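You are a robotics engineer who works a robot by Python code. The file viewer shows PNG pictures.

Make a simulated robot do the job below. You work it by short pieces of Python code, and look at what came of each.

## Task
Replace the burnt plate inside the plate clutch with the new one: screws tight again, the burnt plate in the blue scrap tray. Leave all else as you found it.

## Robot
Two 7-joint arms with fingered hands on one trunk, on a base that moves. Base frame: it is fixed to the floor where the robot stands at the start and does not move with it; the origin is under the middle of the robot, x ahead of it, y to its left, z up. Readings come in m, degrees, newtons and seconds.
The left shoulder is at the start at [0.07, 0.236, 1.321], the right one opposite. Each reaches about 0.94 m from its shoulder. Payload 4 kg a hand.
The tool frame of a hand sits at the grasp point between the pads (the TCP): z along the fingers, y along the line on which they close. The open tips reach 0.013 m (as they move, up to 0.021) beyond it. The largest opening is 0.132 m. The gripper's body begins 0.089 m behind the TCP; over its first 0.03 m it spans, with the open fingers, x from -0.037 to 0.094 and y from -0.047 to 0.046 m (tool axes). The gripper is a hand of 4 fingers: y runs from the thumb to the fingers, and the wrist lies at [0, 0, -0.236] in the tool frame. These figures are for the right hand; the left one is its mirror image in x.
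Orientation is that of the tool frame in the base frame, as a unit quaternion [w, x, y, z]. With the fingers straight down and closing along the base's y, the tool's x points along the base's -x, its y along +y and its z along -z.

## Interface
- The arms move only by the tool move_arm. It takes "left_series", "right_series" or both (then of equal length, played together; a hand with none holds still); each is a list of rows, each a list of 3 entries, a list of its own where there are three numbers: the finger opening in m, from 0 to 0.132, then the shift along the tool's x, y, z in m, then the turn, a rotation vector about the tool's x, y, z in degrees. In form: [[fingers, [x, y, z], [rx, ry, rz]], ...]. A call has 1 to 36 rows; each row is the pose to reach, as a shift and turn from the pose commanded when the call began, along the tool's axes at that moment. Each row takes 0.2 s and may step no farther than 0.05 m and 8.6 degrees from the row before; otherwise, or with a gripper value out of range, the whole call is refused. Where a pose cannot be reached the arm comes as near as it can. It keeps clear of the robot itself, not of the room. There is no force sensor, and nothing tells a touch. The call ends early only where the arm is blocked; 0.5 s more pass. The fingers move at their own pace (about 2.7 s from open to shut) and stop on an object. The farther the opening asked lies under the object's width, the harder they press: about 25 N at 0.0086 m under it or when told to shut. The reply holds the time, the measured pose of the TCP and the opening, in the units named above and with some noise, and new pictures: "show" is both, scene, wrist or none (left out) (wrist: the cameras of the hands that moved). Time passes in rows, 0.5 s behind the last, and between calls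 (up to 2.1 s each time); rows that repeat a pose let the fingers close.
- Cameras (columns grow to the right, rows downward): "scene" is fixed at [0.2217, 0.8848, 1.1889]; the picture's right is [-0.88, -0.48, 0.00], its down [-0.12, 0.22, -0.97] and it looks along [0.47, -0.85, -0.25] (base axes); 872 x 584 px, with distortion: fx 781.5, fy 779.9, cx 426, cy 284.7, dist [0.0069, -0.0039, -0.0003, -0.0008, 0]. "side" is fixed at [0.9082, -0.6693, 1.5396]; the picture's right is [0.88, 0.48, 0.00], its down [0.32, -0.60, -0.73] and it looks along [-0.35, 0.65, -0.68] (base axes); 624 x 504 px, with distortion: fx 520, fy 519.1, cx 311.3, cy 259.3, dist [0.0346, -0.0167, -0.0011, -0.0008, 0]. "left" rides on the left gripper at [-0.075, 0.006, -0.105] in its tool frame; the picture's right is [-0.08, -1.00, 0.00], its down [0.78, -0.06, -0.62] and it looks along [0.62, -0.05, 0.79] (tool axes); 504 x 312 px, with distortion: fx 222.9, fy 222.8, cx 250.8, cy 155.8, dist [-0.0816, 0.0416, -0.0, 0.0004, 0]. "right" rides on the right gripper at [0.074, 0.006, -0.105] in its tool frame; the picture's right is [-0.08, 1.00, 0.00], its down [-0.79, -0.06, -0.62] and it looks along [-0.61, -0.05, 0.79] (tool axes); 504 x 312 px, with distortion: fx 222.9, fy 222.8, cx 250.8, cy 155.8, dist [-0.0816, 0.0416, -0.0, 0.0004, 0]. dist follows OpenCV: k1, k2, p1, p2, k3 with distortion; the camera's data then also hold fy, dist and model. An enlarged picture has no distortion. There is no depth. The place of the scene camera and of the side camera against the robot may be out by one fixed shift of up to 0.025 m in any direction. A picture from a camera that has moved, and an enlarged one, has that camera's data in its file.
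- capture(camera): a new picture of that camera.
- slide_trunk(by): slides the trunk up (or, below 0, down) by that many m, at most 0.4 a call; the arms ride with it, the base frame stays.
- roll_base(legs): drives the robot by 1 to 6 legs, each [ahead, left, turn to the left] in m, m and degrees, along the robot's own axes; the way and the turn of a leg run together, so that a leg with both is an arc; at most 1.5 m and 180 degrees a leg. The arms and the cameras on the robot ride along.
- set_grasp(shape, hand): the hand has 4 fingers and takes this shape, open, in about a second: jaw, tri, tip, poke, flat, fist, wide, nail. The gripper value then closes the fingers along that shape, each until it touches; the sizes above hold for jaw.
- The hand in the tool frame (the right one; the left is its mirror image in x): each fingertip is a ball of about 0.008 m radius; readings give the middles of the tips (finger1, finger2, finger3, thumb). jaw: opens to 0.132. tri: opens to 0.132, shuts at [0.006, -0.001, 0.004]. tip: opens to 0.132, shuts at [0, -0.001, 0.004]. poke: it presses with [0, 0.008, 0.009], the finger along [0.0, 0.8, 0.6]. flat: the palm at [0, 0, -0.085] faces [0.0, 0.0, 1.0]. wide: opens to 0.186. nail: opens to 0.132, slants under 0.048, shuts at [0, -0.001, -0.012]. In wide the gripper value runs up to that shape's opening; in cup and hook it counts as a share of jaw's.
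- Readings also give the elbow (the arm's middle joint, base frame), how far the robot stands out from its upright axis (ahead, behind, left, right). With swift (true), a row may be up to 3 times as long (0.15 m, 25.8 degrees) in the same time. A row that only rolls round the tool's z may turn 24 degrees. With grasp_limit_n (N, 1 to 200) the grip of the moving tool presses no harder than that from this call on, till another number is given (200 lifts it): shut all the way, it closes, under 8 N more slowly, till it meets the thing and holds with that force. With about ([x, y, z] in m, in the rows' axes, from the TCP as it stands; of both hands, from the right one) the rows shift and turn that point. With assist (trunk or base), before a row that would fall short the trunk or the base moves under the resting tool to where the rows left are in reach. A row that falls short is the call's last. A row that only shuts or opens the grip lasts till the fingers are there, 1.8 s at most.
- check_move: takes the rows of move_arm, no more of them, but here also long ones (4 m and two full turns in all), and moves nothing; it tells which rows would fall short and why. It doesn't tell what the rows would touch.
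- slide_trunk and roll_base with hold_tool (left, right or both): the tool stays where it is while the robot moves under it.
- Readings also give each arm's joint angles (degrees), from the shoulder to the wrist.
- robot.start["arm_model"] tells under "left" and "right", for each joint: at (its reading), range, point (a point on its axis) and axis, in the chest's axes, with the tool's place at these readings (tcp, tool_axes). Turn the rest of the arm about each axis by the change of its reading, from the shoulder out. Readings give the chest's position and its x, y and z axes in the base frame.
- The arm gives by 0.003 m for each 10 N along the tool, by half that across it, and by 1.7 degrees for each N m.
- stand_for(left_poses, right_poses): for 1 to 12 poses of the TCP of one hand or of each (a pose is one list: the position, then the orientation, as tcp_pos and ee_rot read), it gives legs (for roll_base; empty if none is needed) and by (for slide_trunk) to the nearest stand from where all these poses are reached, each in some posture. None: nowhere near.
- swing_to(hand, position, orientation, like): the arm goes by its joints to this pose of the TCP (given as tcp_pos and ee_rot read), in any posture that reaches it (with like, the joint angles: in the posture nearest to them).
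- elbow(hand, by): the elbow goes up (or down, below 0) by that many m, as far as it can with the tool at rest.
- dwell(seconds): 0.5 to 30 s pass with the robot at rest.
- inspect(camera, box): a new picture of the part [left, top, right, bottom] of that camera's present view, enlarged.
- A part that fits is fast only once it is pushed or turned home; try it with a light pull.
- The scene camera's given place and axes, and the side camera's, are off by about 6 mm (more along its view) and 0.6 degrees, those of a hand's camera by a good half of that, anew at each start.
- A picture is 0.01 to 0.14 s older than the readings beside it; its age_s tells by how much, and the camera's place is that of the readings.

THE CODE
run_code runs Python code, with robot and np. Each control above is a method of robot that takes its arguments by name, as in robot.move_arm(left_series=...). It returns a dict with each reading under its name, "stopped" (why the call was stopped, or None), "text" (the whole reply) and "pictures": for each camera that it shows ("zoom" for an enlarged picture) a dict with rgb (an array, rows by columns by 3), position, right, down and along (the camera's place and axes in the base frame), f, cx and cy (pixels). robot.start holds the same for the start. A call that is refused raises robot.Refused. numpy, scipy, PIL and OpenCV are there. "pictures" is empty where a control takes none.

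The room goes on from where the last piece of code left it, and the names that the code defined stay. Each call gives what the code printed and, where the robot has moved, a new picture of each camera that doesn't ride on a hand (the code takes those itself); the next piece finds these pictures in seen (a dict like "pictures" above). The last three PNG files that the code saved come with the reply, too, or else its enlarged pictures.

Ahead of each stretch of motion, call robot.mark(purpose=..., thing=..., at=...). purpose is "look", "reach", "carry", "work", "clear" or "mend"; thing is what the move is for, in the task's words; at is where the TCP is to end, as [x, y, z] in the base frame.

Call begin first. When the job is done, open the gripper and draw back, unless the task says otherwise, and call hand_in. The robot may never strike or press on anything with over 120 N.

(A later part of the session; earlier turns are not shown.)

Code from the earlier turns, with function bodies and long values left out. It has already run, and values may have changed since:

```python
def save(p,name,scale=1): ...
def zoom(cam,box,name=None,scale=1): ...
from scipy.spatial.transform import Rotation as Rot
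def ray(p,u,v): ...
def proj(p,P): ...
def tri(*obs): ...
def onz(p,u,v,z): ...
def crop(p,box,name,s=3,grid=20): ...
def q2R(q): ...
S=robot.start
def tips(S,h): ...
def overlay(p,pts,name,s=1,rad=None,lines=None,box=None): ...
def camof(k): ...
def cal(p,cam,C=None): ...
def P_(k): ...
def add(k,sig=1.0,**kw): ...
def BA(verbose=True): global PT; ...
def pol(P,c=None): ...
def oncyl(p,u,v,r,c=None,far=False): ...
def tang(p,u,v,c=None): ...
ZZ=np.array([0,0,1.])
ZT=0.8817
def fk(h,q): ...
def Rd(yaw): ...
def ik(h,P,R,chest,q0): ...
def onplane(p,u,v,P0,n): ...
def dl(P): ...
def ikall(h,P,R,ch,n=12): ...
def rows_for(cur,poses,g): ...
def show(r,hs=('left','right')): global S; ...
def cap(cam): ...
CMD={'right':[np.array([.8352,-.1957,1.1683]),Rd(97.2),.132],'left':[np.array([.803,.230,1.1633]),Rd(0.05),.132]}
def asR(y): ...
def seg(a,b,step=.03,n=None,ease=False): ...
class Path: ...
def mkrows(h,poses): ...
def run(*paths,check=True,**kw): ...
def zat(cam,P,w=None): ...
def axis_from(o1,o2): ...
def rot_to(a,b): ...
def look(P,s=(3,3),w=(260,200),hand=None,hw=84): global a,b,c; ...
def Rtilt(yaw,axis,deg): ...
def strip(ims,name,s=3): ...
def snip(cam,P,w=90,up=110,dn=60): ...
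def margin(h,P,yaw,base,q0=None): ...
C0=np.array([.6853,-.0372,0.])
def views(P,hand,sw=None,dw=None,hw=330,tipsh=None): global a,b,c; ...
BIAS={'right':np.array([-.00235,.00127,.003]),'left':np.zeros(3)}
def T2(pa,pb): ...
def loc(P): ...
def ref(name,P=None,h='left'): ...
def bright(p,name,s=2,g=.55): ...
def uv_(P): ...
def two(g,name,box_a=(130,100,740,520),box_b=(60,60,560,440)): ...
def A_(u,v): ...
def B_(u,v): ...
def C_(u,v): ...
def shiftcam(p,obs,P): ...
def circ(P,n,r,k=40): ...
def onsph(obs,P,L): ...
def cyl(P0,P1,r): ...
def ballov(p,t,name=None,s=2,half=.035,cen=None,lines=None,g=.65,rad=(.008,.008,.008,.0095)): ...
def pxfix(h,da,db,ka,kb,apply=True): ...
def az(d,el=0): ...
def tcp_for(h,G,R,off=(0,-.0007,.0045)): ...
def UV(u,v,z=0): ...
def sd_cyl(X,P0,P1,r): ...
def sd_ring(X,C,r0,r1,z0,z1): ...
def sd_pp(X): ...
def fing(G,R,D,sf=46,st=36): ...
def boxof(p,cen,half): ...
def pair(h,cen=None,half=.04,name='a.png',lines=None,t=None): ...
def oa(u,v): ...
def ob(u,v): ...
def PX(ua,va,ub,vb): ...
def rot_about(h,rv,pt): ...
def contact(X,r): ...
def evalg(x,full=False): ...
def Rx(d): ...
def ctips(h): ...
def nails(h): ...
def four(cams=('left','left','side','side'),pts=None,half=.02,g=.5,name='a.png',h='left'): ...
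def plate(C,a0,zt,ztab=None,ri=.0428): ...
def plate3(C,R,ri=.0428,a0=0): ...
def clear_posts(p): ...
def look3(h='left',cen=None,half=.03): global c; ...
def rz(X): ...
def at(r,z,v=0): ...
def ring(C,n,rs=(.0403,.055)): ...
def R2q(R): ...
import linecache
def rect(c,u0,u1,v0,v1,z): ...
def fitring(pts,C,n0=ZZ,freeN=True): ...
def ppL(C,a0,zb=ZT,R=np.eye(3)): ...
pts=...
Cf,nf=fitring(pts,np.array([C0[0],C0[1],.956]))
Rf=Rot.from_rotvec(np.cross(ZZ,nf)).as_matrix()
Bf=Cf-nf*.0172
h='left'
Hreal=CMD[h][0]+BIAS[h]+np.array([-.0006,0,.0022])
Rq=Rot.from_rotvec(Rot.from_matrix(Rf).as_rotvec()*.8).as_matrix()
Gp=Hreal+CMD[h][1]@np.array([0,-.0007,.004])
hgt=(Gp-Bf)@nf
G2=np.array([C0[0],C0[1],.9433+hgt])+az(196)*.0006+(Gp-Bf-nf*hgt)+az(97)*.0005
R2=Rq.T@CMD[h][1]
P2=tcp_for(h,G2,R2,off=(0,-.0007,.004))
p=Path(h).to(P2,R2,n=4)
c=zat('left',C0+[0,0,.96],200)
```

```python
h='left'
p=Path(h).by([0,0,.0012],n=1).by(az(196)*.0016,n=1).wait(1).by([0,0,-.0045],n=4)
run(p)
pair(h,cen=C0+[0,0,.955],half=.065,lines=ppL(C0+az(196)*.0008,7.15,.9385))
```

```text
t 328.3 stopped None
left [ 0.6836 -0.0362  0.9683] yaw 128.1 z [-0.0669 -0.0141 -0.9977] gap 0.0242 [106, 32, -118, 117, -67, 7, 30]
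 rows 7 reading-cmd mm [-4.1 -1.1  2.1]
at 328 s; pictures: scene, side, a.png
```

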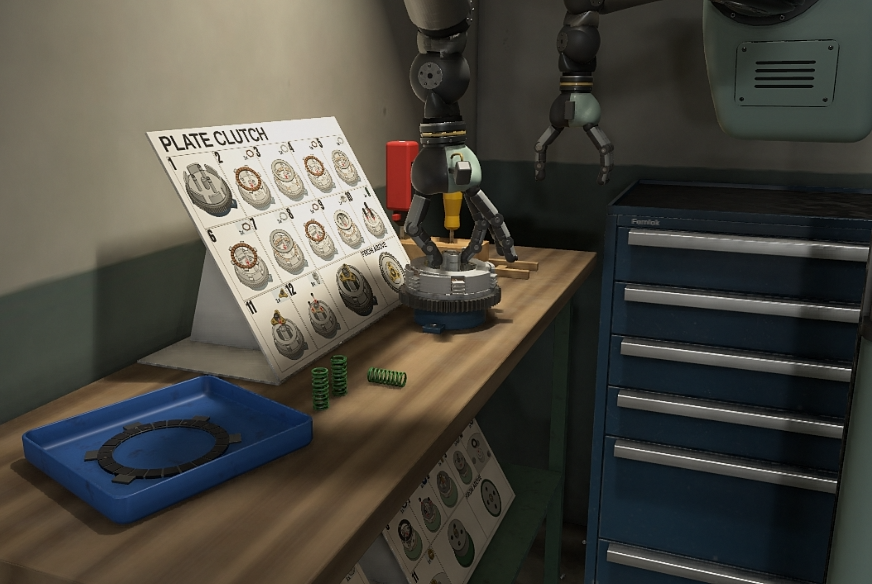

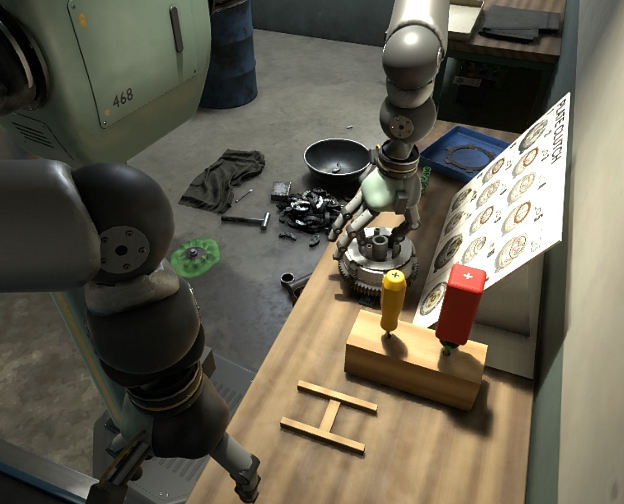

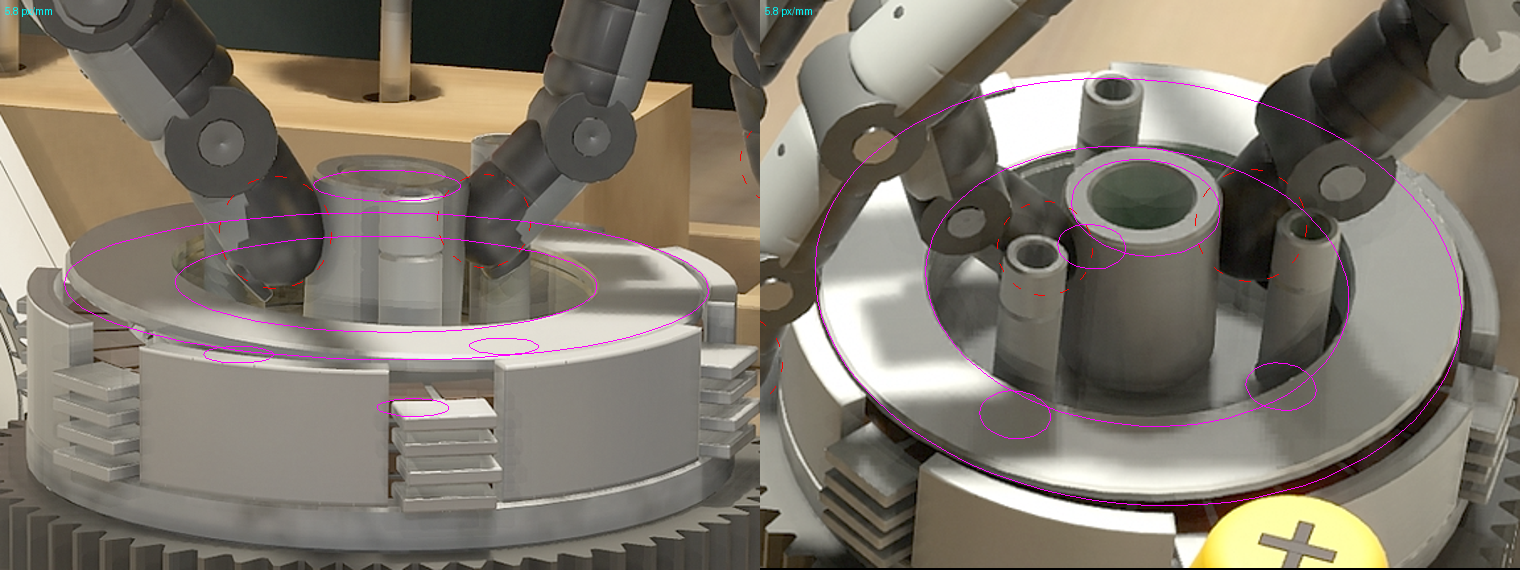

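```python
pts=[(oa(66,265),.0545),(oa(703,290),.0545),(oa(400,351),.0545),(oa(150,214),.0545),(oa(175,268),.036),(oa(596,283),.036),(oa(400,326),.036),
     (ob(1458,290),.0545),(ob(1150,493),.0545),(ob(1180,78),.0545),(ob(926,280),.036),(ob(1352,290),.036),(ob(1150,416),.036),(ob(900,422),.0545)]
Cf,nf=fitring(pts,np.array([C0[0],C0[1],.956]))
Rf=Rot.from_rotvec(np.cross(ZZ,nf)).as_matrix();Bf=Cf-nf*.0172
print('bottom centre',rz(Bf),'tilt',np.degrees(np.arccos(nf[2])),'high side az',np.degrees(np.arctan2(-nf[1],-nf[0]))%360)
h='left'
nd=ZZ+az(16)*np.tan(np.radians(2.5));nd/=np.linalg.norm(nd)
rv=np.cross(nf,nd)
Bd=np.array([C0[0],C0[1],.9445])+az(196)*.0012+az(97)*.0003
P,R=rot_about(h,rv,Bf);P=P+(Bd-Bf)
print((P-CMD[h][0])*1000)
p=Path(h).by([0,0,.003],n=1).to(P,R,n=3)
run(p)
Rd_=Rot.from_rotvec(np.cross(ZZ,nd)).as_matrix()
pair(h,cen=C0+[0,0,.955],half=.065,lines=ppL(Bd,7.15,Bd[2],Rd_))
c=zat('left',C0+[0,0,.96],200);overlay(c,[],'c.png',2.2,lines=[])
```

```text
dU -0.8 dV 0.1 dz 1.3  n.U -2.8 deg n.V -0.6 deg res [-0.4  0.2  0.4 -0.  -0.2 -0.1 -0.1  0.6  0.2  0.2 -0.1 -0.2  0.3 -0.5]
bottom centre [[ -0.0151   0.2849 940.0815]] tilt 2.8755604466097227 high side az 18.700263713965985
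[1.3395 0.4711 4.2925]
t 329.3 stopped None
left [ 0.6869 -0.0343  0.9719] yaw 128.4 z [-0.1573 -0.0498 -0.9863] gap 0.0239 [105, 33, -117, 113, -67, 14, 26]
 rows 4 reading-cmd mm [-2.1  0.3  1.4]
at 329 s; pictures: scene, side, a.png, c.png
```

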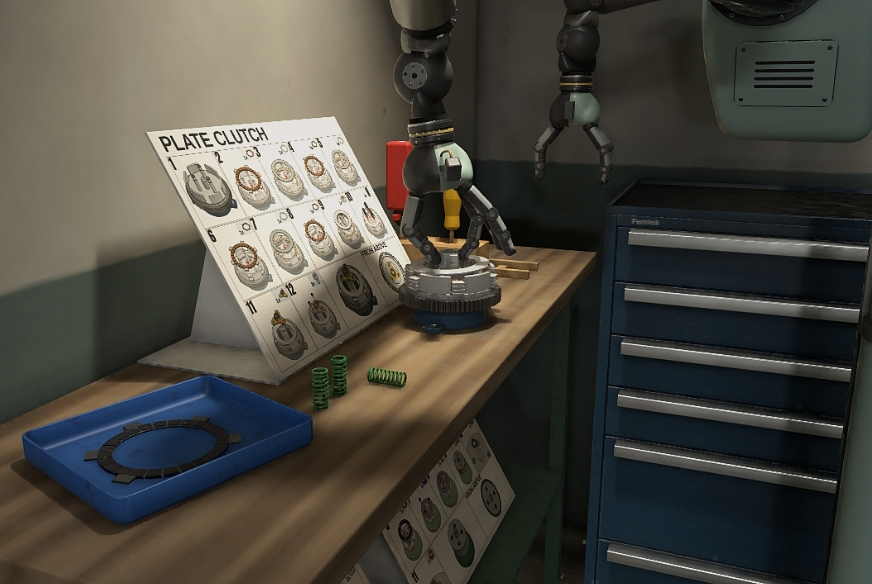

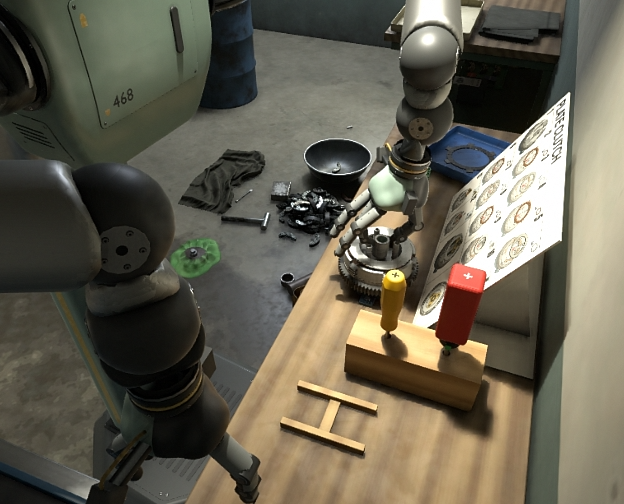

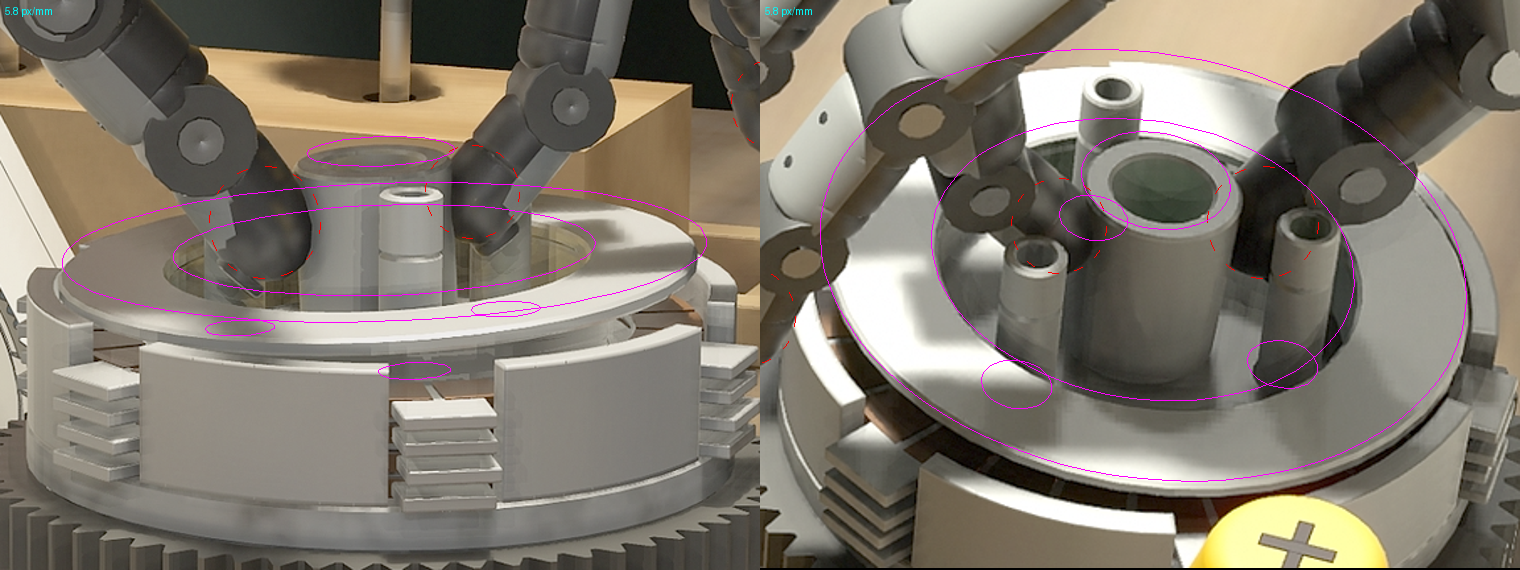

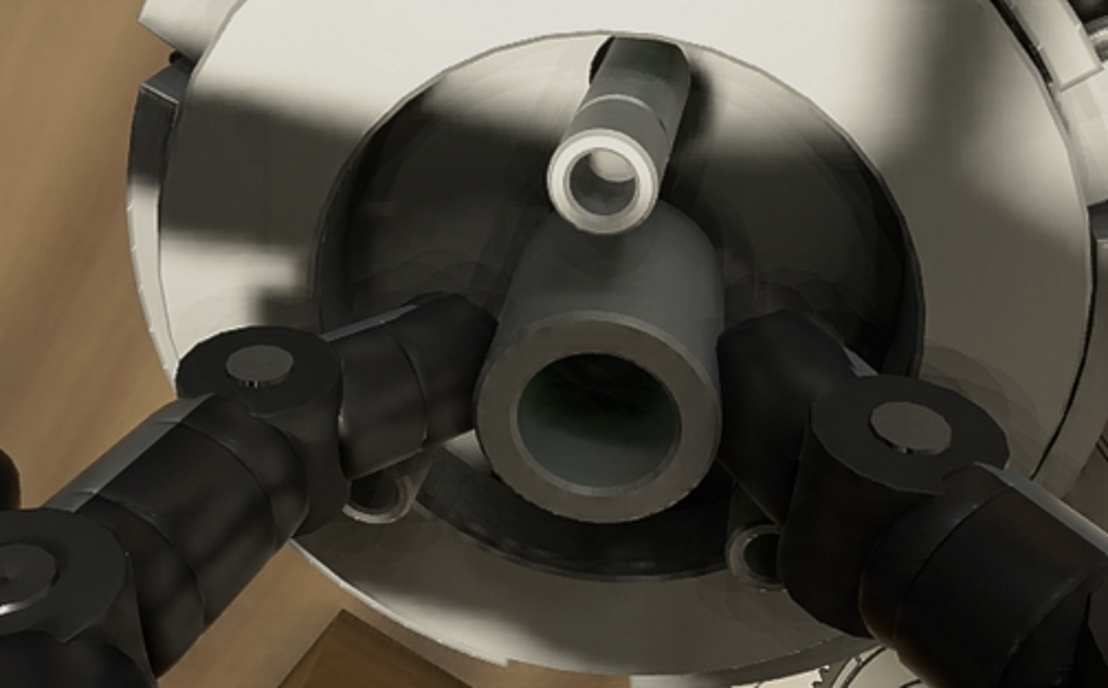

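```python
h='left'
pts=[(oa(60,287),.0545),(oa(697,250),.0545),(oa(400,340),.0545),(oa(570,202),.0545),(oa(165,280),.036),(oa(592,256),.036),(oa(400,312),.036),
     (ob(1466,310),.0545),(ob(1180,487),.0545),(ob(1050,67),.0545),(ob(938,250),.036),(ob(1361,290),.036),(ob(1180,410),.036),(ob(900,392),.0545)]
Cf,nf=fitring(pts,np.array([C0[0],C0[1],.958]))
Bf=Cf-nf*.0172
print('bottom centre',rz(Bf),'tilt',np.degrees(np.arccos(nf[2])),'high side az',np.degrees(np.arctan2(-nf[1],-nf[0]))%360)
rv=np.cross(nf,ZZ)
Bd=np.array([C0[0],C0[1],.9385])+az(40)*.0002
P,R=rot_about(h,rv,Bf);P=P+(Bd-Bf)
print((P-CMD[h][0])*1000)
p=Path(h).to(P,R,n=4)
run(p)
pair(h,cen=C0+[0,0,.955],half=.065,lines=ppL(Bd,7.15,Bd[2]))
```

```text
dU 0.5 dV 0.7 dz 1.0  n.U 2.5 deg n.V 1.1 deg res [-0.1 -0.1 -0.1 -0.1 -0.6 -0.6  0.1  0.2  0.1 -0.1  0.2 -0.5  0.1 -1.1]
bottom centre [[  0.2579   0.3626 941.8182]] tilt 2.7438011436851517 high side az 210.40572207548047
[-0.8136 -0.9431 -3.2743]
t 330.4 stopped None
left [ 0.6849 -0.0342  0.9683] yaw 128.2 z [-0.1168 -0.0209 -0.9929] gap 0.0239 [105, 32, -117, 114, -67, 11, 28]
 rows 4 reading-cmd mm [-3.3  1.3  1.1]
at 330 s; pictures: scene, side, a.png
```

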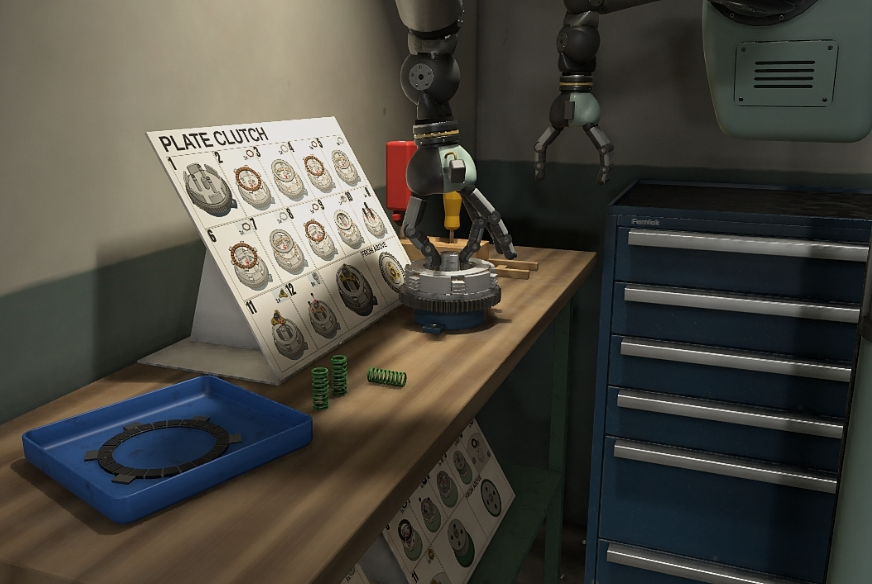

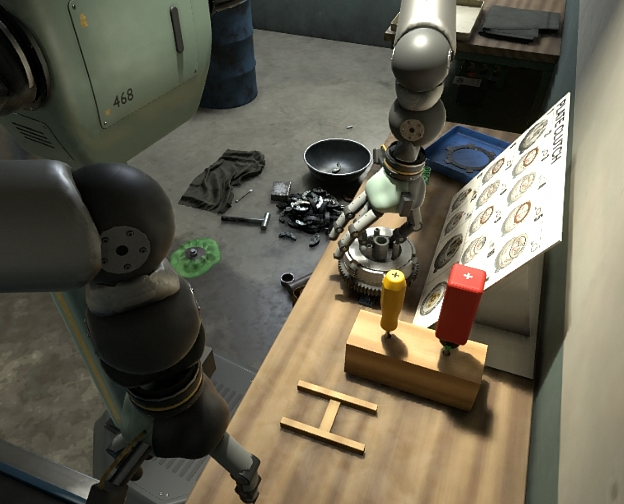

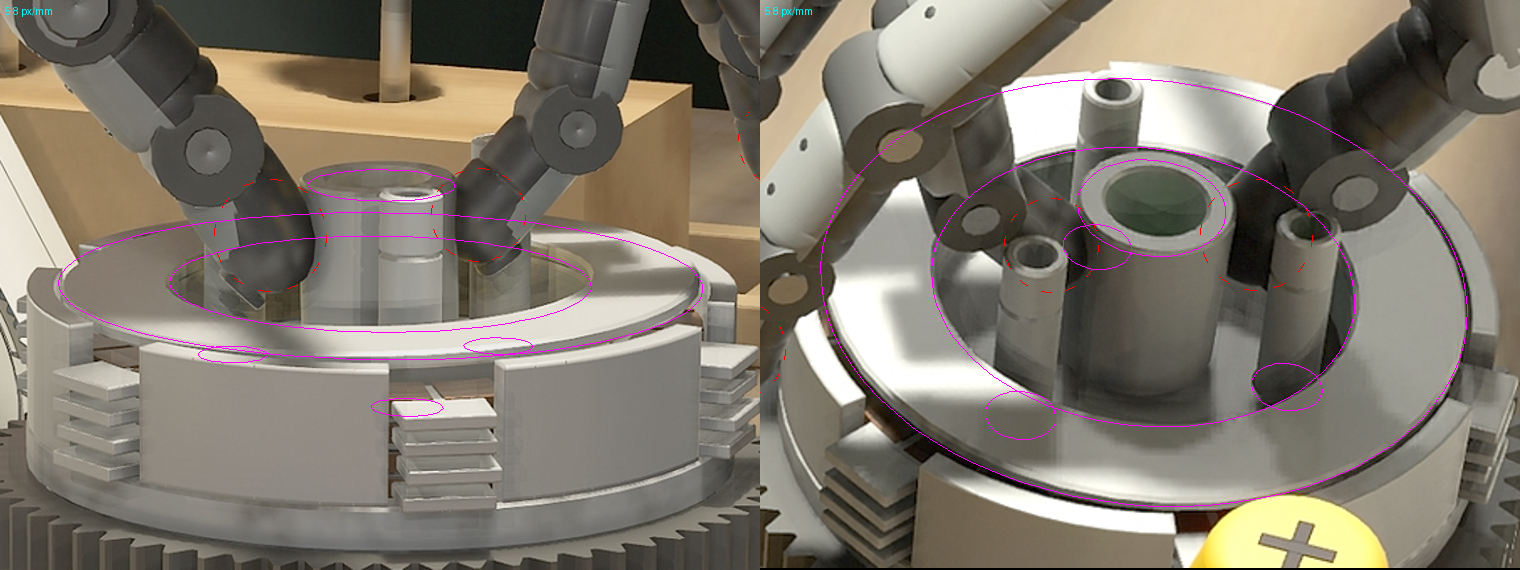

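```python
h='left'
p=Path(h).by([0,0,-.005],n=4)
run(p)
pair(h,cen=C0+[0,0,.955],half=.065,lines=ppL(Bd,7.15,.9348))
```

```text
t 331.5 stopped None
left [ 0.6854 -0.0356  0.9643] yaw 128.2 z [-0.1168 -0.0209 -0.9929] gap 0.0239 [105, 32, -118, 114, -67, 10, 28]
 rows 4 reading-cmd mm [-2.8 -0.1  2.1]
at 332 s; pictures: scene, side, a.png
```

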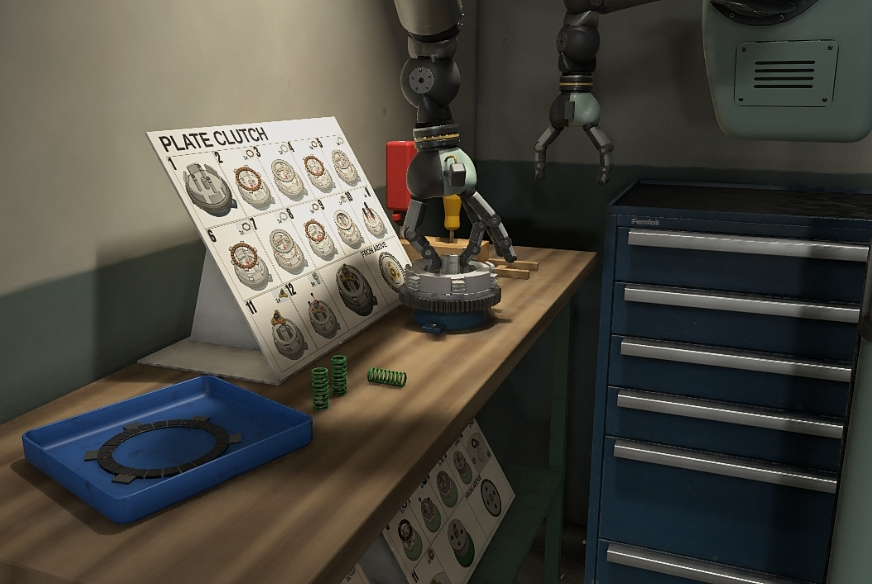

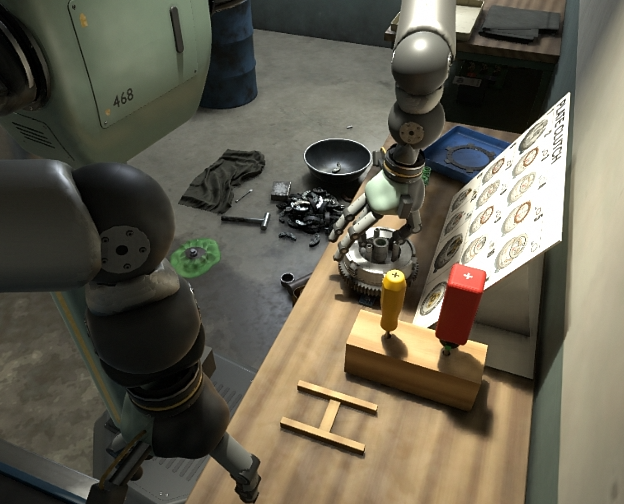

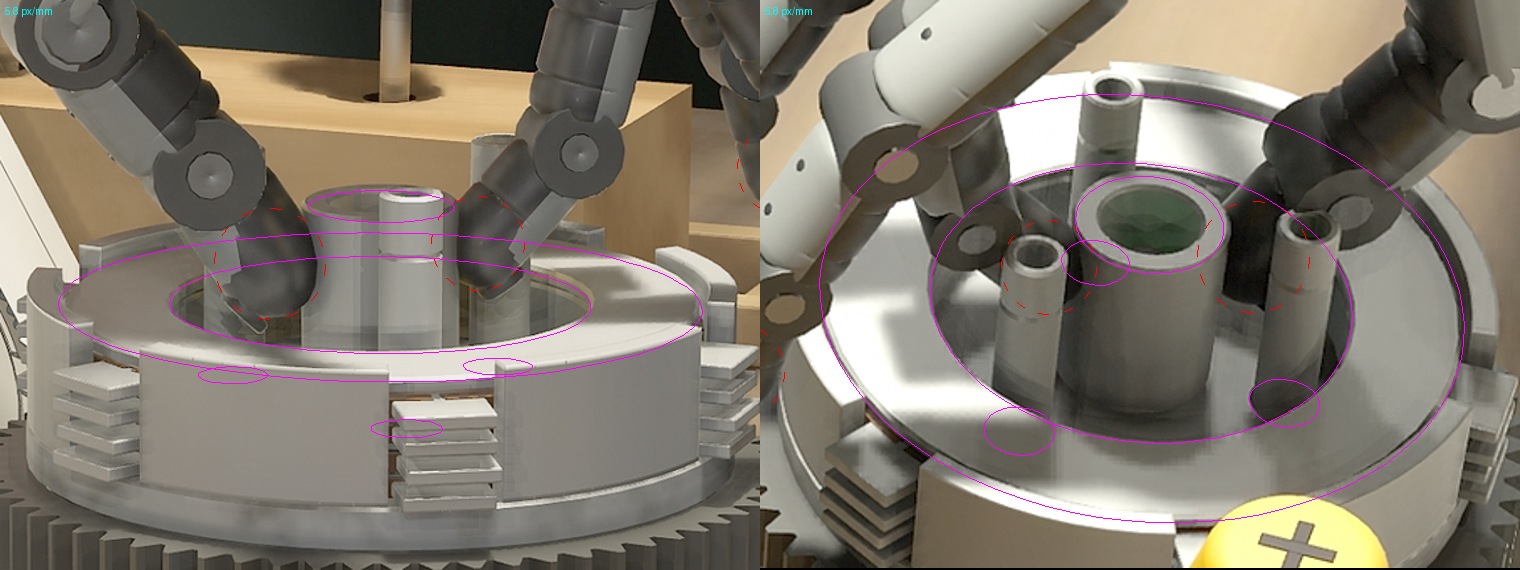

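```python
SPR=[np.array([.663,.2565,ZT]),np.array([.6585,.294,ZT])]
LY=(np.array([.6544,.2093,.8897]),np.array([.616,.2055,.8897]))
L=[]
for s_ in SPR: L+=cyl(s_,s_+[0,0,.039],.0081)
L+=cyl(LY[0],LY[1],.0081)
pair('left',cen=np.array([.648,.25,.90]),half=.055,lines=L)
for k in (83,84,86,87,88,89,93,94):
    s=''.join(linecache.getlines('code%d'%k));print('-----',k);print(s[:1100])
```

```text
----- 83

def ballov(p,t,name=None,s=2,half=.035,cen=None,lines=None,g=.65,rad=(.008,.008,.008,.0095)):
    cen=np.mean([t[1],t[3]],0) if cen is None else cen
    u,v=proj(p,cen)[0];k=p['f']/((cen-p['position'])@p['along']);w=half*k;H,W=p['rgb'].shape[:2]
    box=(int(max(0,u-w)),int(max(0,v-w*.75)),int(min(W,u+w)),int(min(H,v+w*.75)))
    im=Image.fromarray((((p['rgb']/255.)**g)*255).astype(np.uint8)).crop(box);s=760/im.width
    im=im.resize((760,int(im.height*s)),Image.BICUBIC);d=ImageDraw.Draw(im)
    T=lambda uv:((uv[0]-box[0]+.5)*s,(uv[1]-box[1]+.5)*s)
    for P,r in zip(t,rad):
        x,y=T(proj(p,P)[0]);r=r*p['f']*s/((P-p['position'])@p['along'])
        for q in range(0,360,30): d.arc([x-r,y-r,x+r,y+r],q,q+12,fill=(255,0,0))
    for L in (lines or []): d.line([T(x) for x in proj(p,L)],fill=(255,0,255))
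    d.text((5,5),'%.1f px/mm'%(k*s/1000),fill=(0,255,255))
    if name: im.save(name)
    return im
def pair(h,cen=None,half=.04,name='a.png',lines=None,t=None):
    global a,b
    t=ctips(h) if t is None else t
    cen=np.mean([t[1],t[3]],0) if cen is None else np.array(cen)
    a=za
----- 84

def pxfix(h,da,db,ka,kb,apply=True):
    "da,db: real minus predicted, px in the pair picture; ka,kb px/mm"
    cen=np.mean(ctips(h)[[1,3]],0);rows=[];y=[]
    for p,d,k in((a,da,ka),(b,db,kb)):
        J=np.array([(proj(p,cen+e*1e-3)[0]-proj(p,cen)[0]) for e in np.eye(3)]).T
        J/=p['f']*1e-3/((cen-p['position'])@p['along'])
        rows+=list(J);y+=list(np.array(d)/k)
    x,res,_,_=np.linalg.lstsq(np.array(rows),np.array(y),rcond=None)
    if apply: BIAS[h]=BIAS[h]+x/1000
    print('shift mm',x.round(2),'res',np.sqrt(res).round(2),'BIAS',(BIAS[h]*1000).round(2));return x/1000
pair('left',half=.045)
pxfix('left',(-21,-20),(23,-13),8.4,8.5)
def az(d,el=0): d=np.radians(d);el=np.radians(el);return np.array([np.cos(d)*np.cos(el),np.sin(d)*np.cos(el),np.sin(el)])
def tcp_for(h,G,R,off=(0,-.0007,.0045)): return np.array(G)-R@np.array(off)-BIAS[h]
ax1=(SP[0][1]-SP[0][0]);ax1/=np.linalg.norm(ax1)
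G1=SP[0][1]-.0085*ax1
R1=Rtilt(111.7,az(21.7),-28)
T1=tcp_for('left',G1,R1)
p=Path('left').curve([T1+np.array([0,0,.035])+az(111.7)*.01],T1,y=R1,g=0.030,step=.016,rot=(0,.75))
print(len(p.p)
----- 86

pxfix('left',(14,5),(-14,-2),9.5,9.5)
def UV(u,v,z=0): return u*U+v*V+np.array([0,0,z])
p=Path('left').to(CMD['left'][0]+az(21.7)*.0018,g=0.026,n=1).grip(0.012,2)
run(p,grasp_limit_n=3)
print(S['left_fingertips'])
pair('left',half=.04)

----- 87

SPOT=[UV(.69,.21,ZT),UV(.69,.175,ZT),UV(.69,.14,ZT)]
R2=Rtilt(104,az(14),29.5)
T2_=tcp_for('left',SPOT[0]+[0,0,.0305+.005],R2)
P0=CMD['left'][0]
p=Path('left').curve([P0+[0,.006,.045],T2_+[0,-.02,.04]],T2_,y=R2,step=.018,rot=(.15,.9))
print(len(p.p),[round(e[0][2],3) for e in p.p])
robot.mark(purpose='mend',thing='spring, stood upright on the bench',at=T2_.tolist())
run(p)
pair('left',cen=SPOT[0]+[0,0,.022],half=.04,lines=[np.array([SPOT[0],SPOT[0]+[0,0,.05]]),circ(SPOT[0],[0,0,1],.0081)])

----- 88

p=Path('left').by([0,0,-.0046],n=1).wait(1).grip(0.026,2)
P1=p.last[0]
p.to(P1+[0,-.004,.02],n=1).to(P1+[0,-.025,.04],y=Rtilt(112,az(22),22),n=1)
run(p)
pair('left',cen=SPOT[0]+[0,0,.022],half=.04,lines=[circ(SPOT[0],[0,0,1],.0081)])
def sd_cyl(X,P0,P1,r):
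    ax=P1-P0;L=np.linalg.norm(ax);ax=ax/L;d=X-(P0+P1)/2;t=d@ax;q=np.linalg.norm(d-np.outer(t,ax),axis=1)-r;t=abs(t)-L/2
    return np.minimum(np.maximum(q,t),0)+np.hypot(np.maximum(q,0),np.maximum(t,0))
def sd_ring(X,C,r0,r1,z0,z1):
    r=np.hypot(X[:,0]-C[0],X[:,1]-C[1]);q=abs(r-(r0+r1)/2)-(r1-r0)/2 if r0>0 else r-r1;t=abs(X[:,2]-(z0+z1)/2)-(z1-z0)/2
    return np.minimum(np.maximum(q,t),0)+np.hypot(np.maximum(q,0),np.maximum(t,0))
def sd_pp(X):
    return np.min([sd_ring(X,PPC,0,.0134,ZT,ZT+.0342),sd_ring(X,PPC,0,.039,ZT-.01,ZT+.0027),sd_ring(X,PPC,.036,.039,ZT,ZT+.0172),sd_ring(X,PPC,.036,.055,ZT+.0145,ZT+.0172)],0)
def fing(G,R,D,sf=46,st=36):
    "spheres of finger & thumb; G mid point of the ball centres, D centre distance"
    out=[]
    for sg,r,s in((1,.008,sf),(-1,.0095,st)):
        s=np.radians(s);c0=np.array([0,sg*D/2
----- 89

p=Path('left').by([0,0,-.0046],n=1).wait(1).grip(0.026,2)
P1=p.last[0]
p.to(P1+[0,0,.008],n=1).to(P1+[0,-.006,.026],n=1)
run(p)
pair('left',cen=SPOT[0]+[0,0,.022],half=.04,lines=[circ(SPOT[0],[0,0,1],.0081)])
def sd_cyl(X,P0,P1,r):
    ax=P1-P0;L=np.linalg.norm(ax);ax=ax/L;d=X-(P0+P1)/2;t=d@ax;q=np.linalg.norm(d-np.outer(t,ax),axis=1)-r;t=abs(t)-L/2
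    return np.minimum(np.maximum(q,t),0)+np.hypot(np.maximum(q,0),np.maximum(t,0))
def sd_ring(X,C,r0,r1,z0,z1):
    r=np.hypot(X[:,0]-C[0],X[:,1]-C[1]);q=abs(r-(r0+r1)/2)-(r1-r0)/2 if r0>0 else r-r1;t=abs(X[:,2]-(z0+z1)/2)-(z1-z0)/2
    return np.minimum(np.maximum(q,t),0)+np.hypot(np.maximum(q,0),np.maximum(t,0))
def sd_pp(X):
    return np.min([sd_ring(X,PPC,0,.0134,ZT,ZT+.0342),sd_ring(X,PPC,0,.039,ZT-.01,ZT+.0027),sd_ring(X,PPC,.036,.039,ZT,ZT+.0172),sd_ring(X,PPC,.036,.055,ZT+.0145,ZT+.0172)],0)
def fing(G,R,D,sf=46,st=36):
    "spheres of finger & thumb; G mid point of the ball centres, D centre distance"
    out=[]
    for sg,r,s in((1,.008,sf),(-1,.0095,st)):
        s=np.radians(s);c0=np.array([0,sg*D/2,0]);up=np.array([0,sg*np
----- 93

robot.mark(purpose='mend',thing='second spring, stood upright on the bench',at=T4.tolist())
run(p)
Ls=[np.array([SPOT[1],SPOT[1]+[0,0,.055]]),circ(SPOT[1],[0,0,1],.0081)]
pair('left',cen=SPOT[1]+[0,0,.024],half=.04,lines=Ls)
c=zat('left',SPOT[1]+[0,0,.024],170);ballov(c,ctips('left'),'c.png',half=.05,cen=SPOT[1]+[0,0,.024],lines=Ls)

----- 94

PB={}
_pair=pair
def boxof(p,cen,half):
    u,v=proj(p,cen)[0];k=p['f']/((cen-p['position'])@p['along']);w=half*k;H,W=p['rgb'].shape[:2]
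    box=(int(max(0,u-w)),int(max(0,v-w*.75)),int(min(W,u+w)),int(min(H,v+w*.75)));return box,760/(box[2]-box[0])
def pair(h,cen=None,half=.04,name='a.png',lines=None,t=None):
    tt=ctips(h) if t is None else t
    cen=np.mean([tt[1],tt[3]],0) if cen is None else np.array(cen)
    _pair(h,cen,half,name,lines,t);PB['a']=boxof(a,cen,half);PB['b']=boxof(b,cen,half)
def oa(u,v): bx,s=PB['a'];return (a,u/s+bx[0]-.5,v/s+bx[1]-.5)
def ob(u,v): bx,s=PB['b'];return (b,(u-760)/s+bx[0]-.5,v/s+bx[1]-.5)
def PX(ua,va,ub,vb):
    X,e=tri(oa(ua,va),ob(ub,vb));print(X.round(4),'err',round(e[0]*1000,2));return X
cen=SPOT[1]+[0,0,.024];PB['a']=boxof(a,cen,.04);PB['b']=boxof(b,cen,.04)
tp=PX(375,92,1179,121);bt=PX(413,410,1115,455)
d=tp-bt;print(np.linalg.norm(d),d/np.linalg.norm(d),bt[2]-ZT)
at 332 s; pictures: a.png
```

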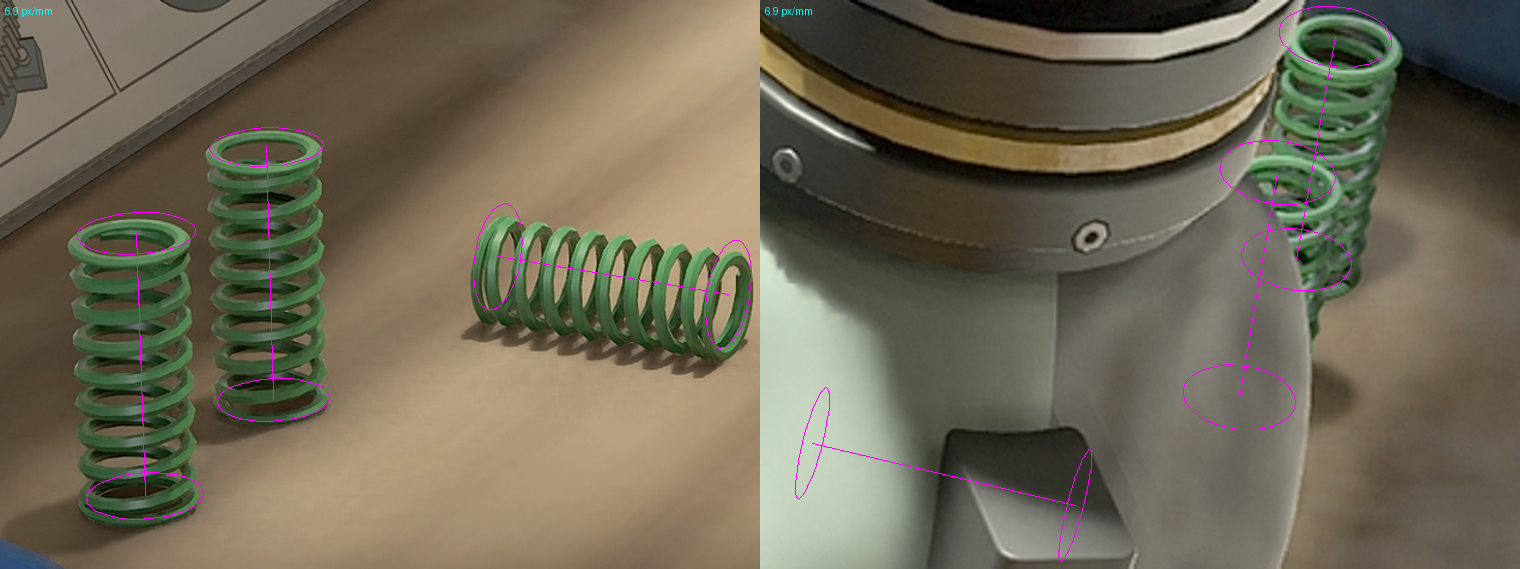

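```python
t1=PX(265,150,1282,187);t2=PX(130,241,1343,45)
h='left'
P0=CMD[h][0].copy()
RS=Rd(127.15)
G=np.array([t1[0],t1[1],ZT+.039-.007])
PG=tcp_for(h,G,RS,off=(0,-.0007,.004))+[0,-.001,0]
robot.mark(purpose='reach',thing='first spring',at=PG.tolist())
p=Path(h).grip(.031,3).by([0,0,.01],n=1).by([0,0,.022],n=1).curve([P0+[0,0,.06],PG+[0,-.12,.11],PG+[0,0,.07]],PG+[0,0,.018],RS,g=.030,step=.04,rot=(0,.5),v0=.6).to(PG,n=3)
for e in p.p: print(e[0].round(3))
run(p)
pair(h,cen=G,half=.035,lines=cyl(np.array([t1[0],t1[1],ZT]),np.array([t1[0],t1[1],ZT+.039]),.0081))
print(((ctips(h)-G)@RS*1000).round(1))
```

```text
[0.6643 0.255  0.9195] err 0.01
[0.6596 0.2942 0.9194] err 0.13
[ 0.688 -0.036  0.962]
[ 0.688 -0.036  0.962]
[ 0.688 -0.036  0.962]
[ 0.688 -0.036  0.972]
[ 0.688 -0.036  0.994]
[ 0.686 -0.02   1.006]
[0.683 0.007 1.011]
[0.68  0.039 1.013]
[0.677 0.074 1.012]
[0.674 0.11  1.008]
[0.671 0.147 1.002]
[0.669 0.181 0.993]
[0.667 0.212 0.981]
[0.667 0.236 0.966]
[0.666 0.251 0.949]
[0.666 0.255 0.934]
[0.666 0.255 0.928]
[0.666 0.255 0.922]
[0.666 0.255 0.916]
t 337.1 stopped None
left [0.6639 0.256  0.9178] yaw 127.2 z [-0.0045 -0.     -1.    ] gap 0.0317 [106, 75, -126, 111, -70, -3, -18]
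 rows 19 reading-cmd mm [-2.3  0.6  2.1]
[[-21.7 103.5 -15.5]
 [  0.9  24.8   1. ]
 [ 23.8 104.5 -16.3]
 [  0.2 -24.1  -1.6]]
at 337 s; pictures: scene, side, a.png
```

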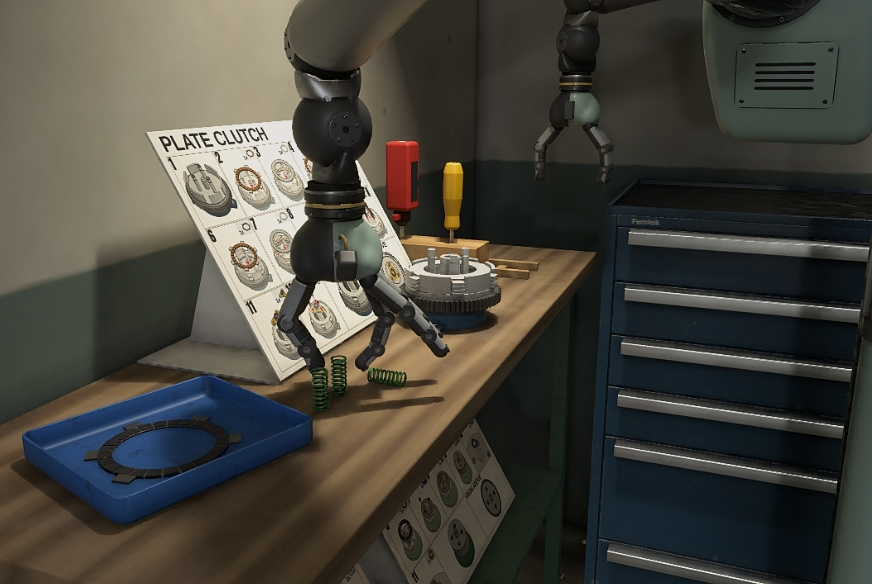

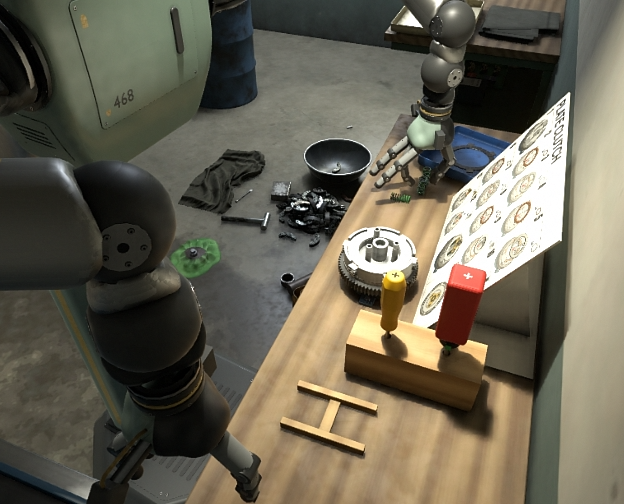

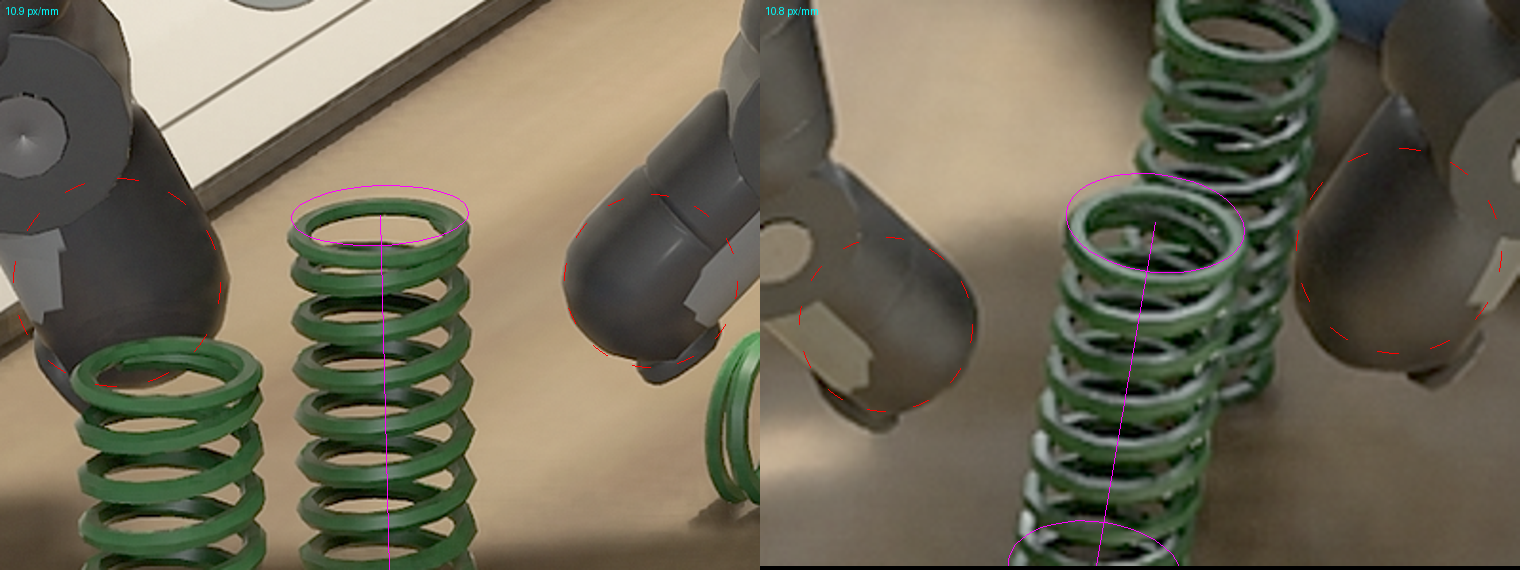

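```python
h='left'
POST={k:C0+az(a_)*.027+az(40)*.0002 for k,a_ in (('A',7.15),('B',127.15),('C',247.15))}
p=Path(h).by(RS@np.array([-.001,-.0011,0]),g=.026,n=1).grip(.012,3)
run(p,grasp_limit_n=3)
P0=CMD[h][0].copy()
ob_=RS.T@(np.array([t1[0],t1[1],ZT])-(P0+BIAS[h]));print(ob_, S['left_fingertips'])
RT=Rd(80)
B=np.array([POST['C'][0],POST['C'][1],.981])
PT=B-RT@ob_-BIAS[h]
robot.mark(purpose='carry',thing='first spring onto its post',at=(PT-[0,0,.04]).tolist())
p=Path(h).by([0,0,.006],n=1).curve([P0+[0,0,.08],P0+[0,-.08,.135],PT+[0,.06,.04],PT+[0,0,.025]],PT+[0,0,.004],RT,step=.04,rot=(.2,.95),v0=.4,v1=.3).to(PT,n=1)
for e in p.p: print((e[0]+e[1]@ob_+BIAS[h]).round(3))
run(p)
pair(h,cen=B+[0,0,.012],half=.035,lines=cyl(B,B+[0,0,.0382],.0081))
```

```text
t 339.2 stopped None
left [0.6647 0.2552 0.9171] yaw 127.2 z [-0.0054 -0.0018 -1.    ] gap 0.0133 [106, 75, -126, 111, -70, -3, -18]
 rows 4 reading-cmd mm [-1.8 -1.7  1.4]
[ 0.0002 -0.0002  0.036 ] [[-0.0235, 0.0929, -0.0054], [-0.0004, 0.0129, 0.0046], [0.023, 0.0943, -0.0046], [-0.0004, -0.0171, 0.0034]]
[0.664 0.255 0.888]
[0.664 0.254 0.903]
[0.664 0.246 0.925]
[0.665 0.228 0.947]
[0.666 0.202 0.967]
[0.667 0.169 0.983]
[0.668 0.133 0.994]
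[0.669 0.095 1.002]
[0.671 0.058 1.006]
[0.672 0.023 1.008]
[ 0.674 -0.009  1.006]
[ 0.674 -0.036  1.002]
[ 0.675 -0.055  0.995]
[ 0.675 -0.062  0.985]
[ 0.675 -0.062  0.981]
t 343.1 stopped None
left [ 0.6743 -0.0621  1.0174] yaw 79.9 z [ 0.0033  0.0054 -1.    ] gap 0.0133 [112, 29, -115, 123, -68, 9, -9]
 rows 15 reading-cmd mm [-2.9 -2.2  2.4]
at 343 s; pictures: scene, side, a.png
```

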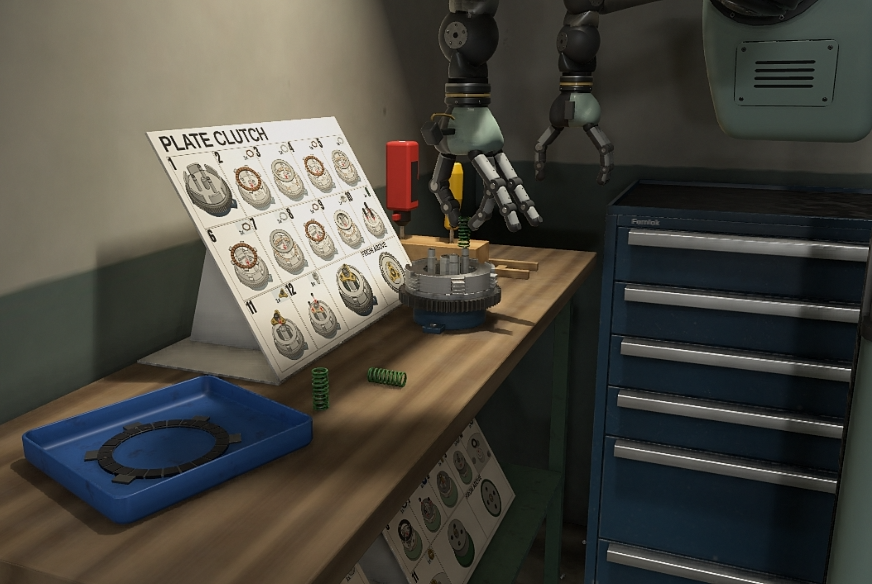

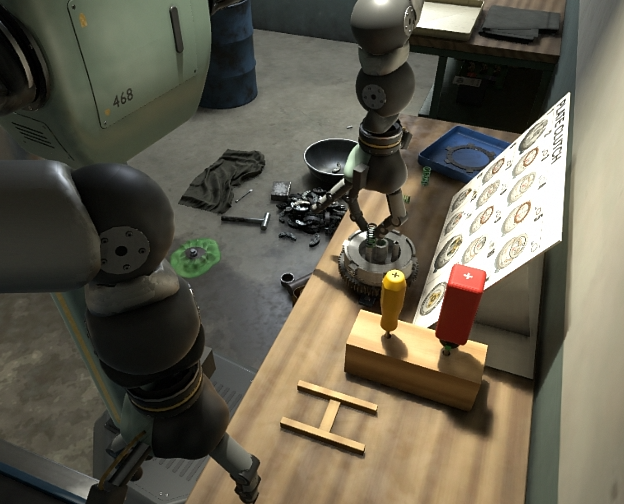

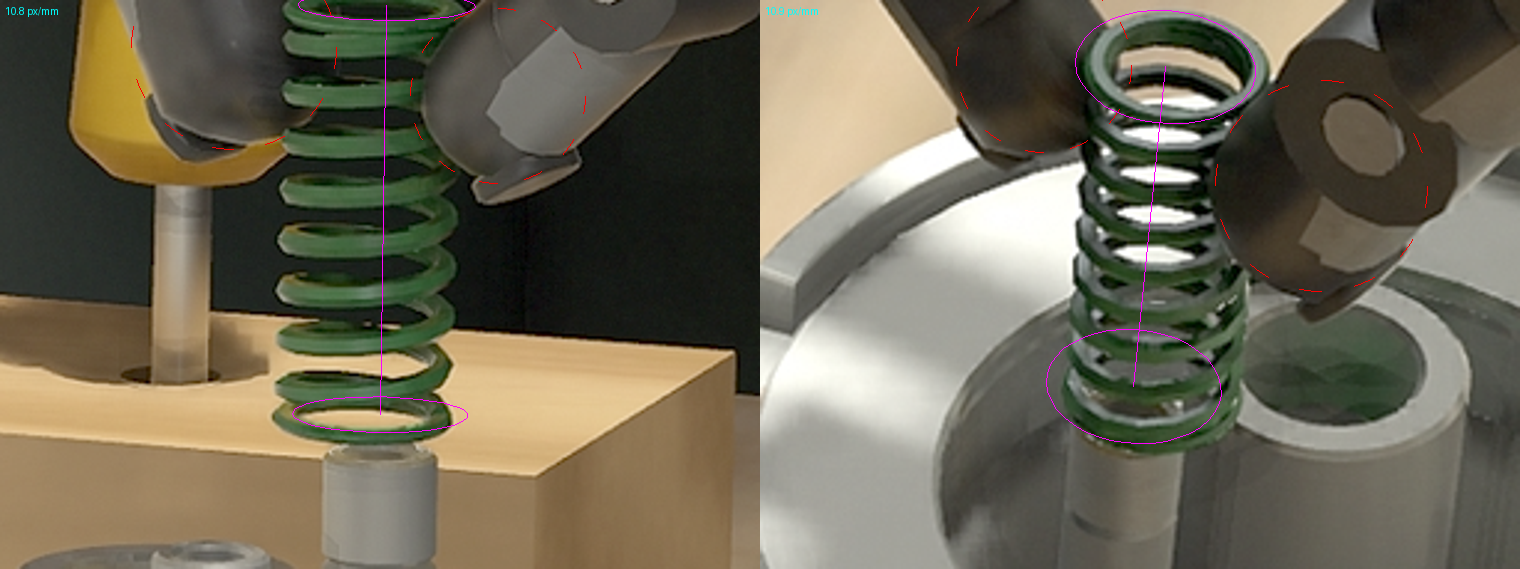

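```python
h='left'
bt=PX(362,423,1153,396);print((bt-B)*1000)
d=B-bt;d[2]=0
p=Path(h).by(d,n=1).wait(1).by([0,0,-.008],n=3)
run(p)
pair(h,cen=B+[0,0,.004],half=.035,lines=cyl(B-[0,0,.008],B+[0,0,.0302],.0081))
```

```text
[ 0.6767 -0.0615  0.9801] err 0.08
[ 1.7123  0.4698 -0.8805]
t 344.5 stopped None
left [ 0.6724 -0.0609  1.0079] yaw 79.9 z [ 0.0018  0.0041 -1.    ] gap 0.0133 [112, 29, -116, 123, -67, 8, -8]
 rows 5 reading-cmd mm [-3.1 -0.5  0.9]
at 345 s; pictures: scene, side, a.png
```

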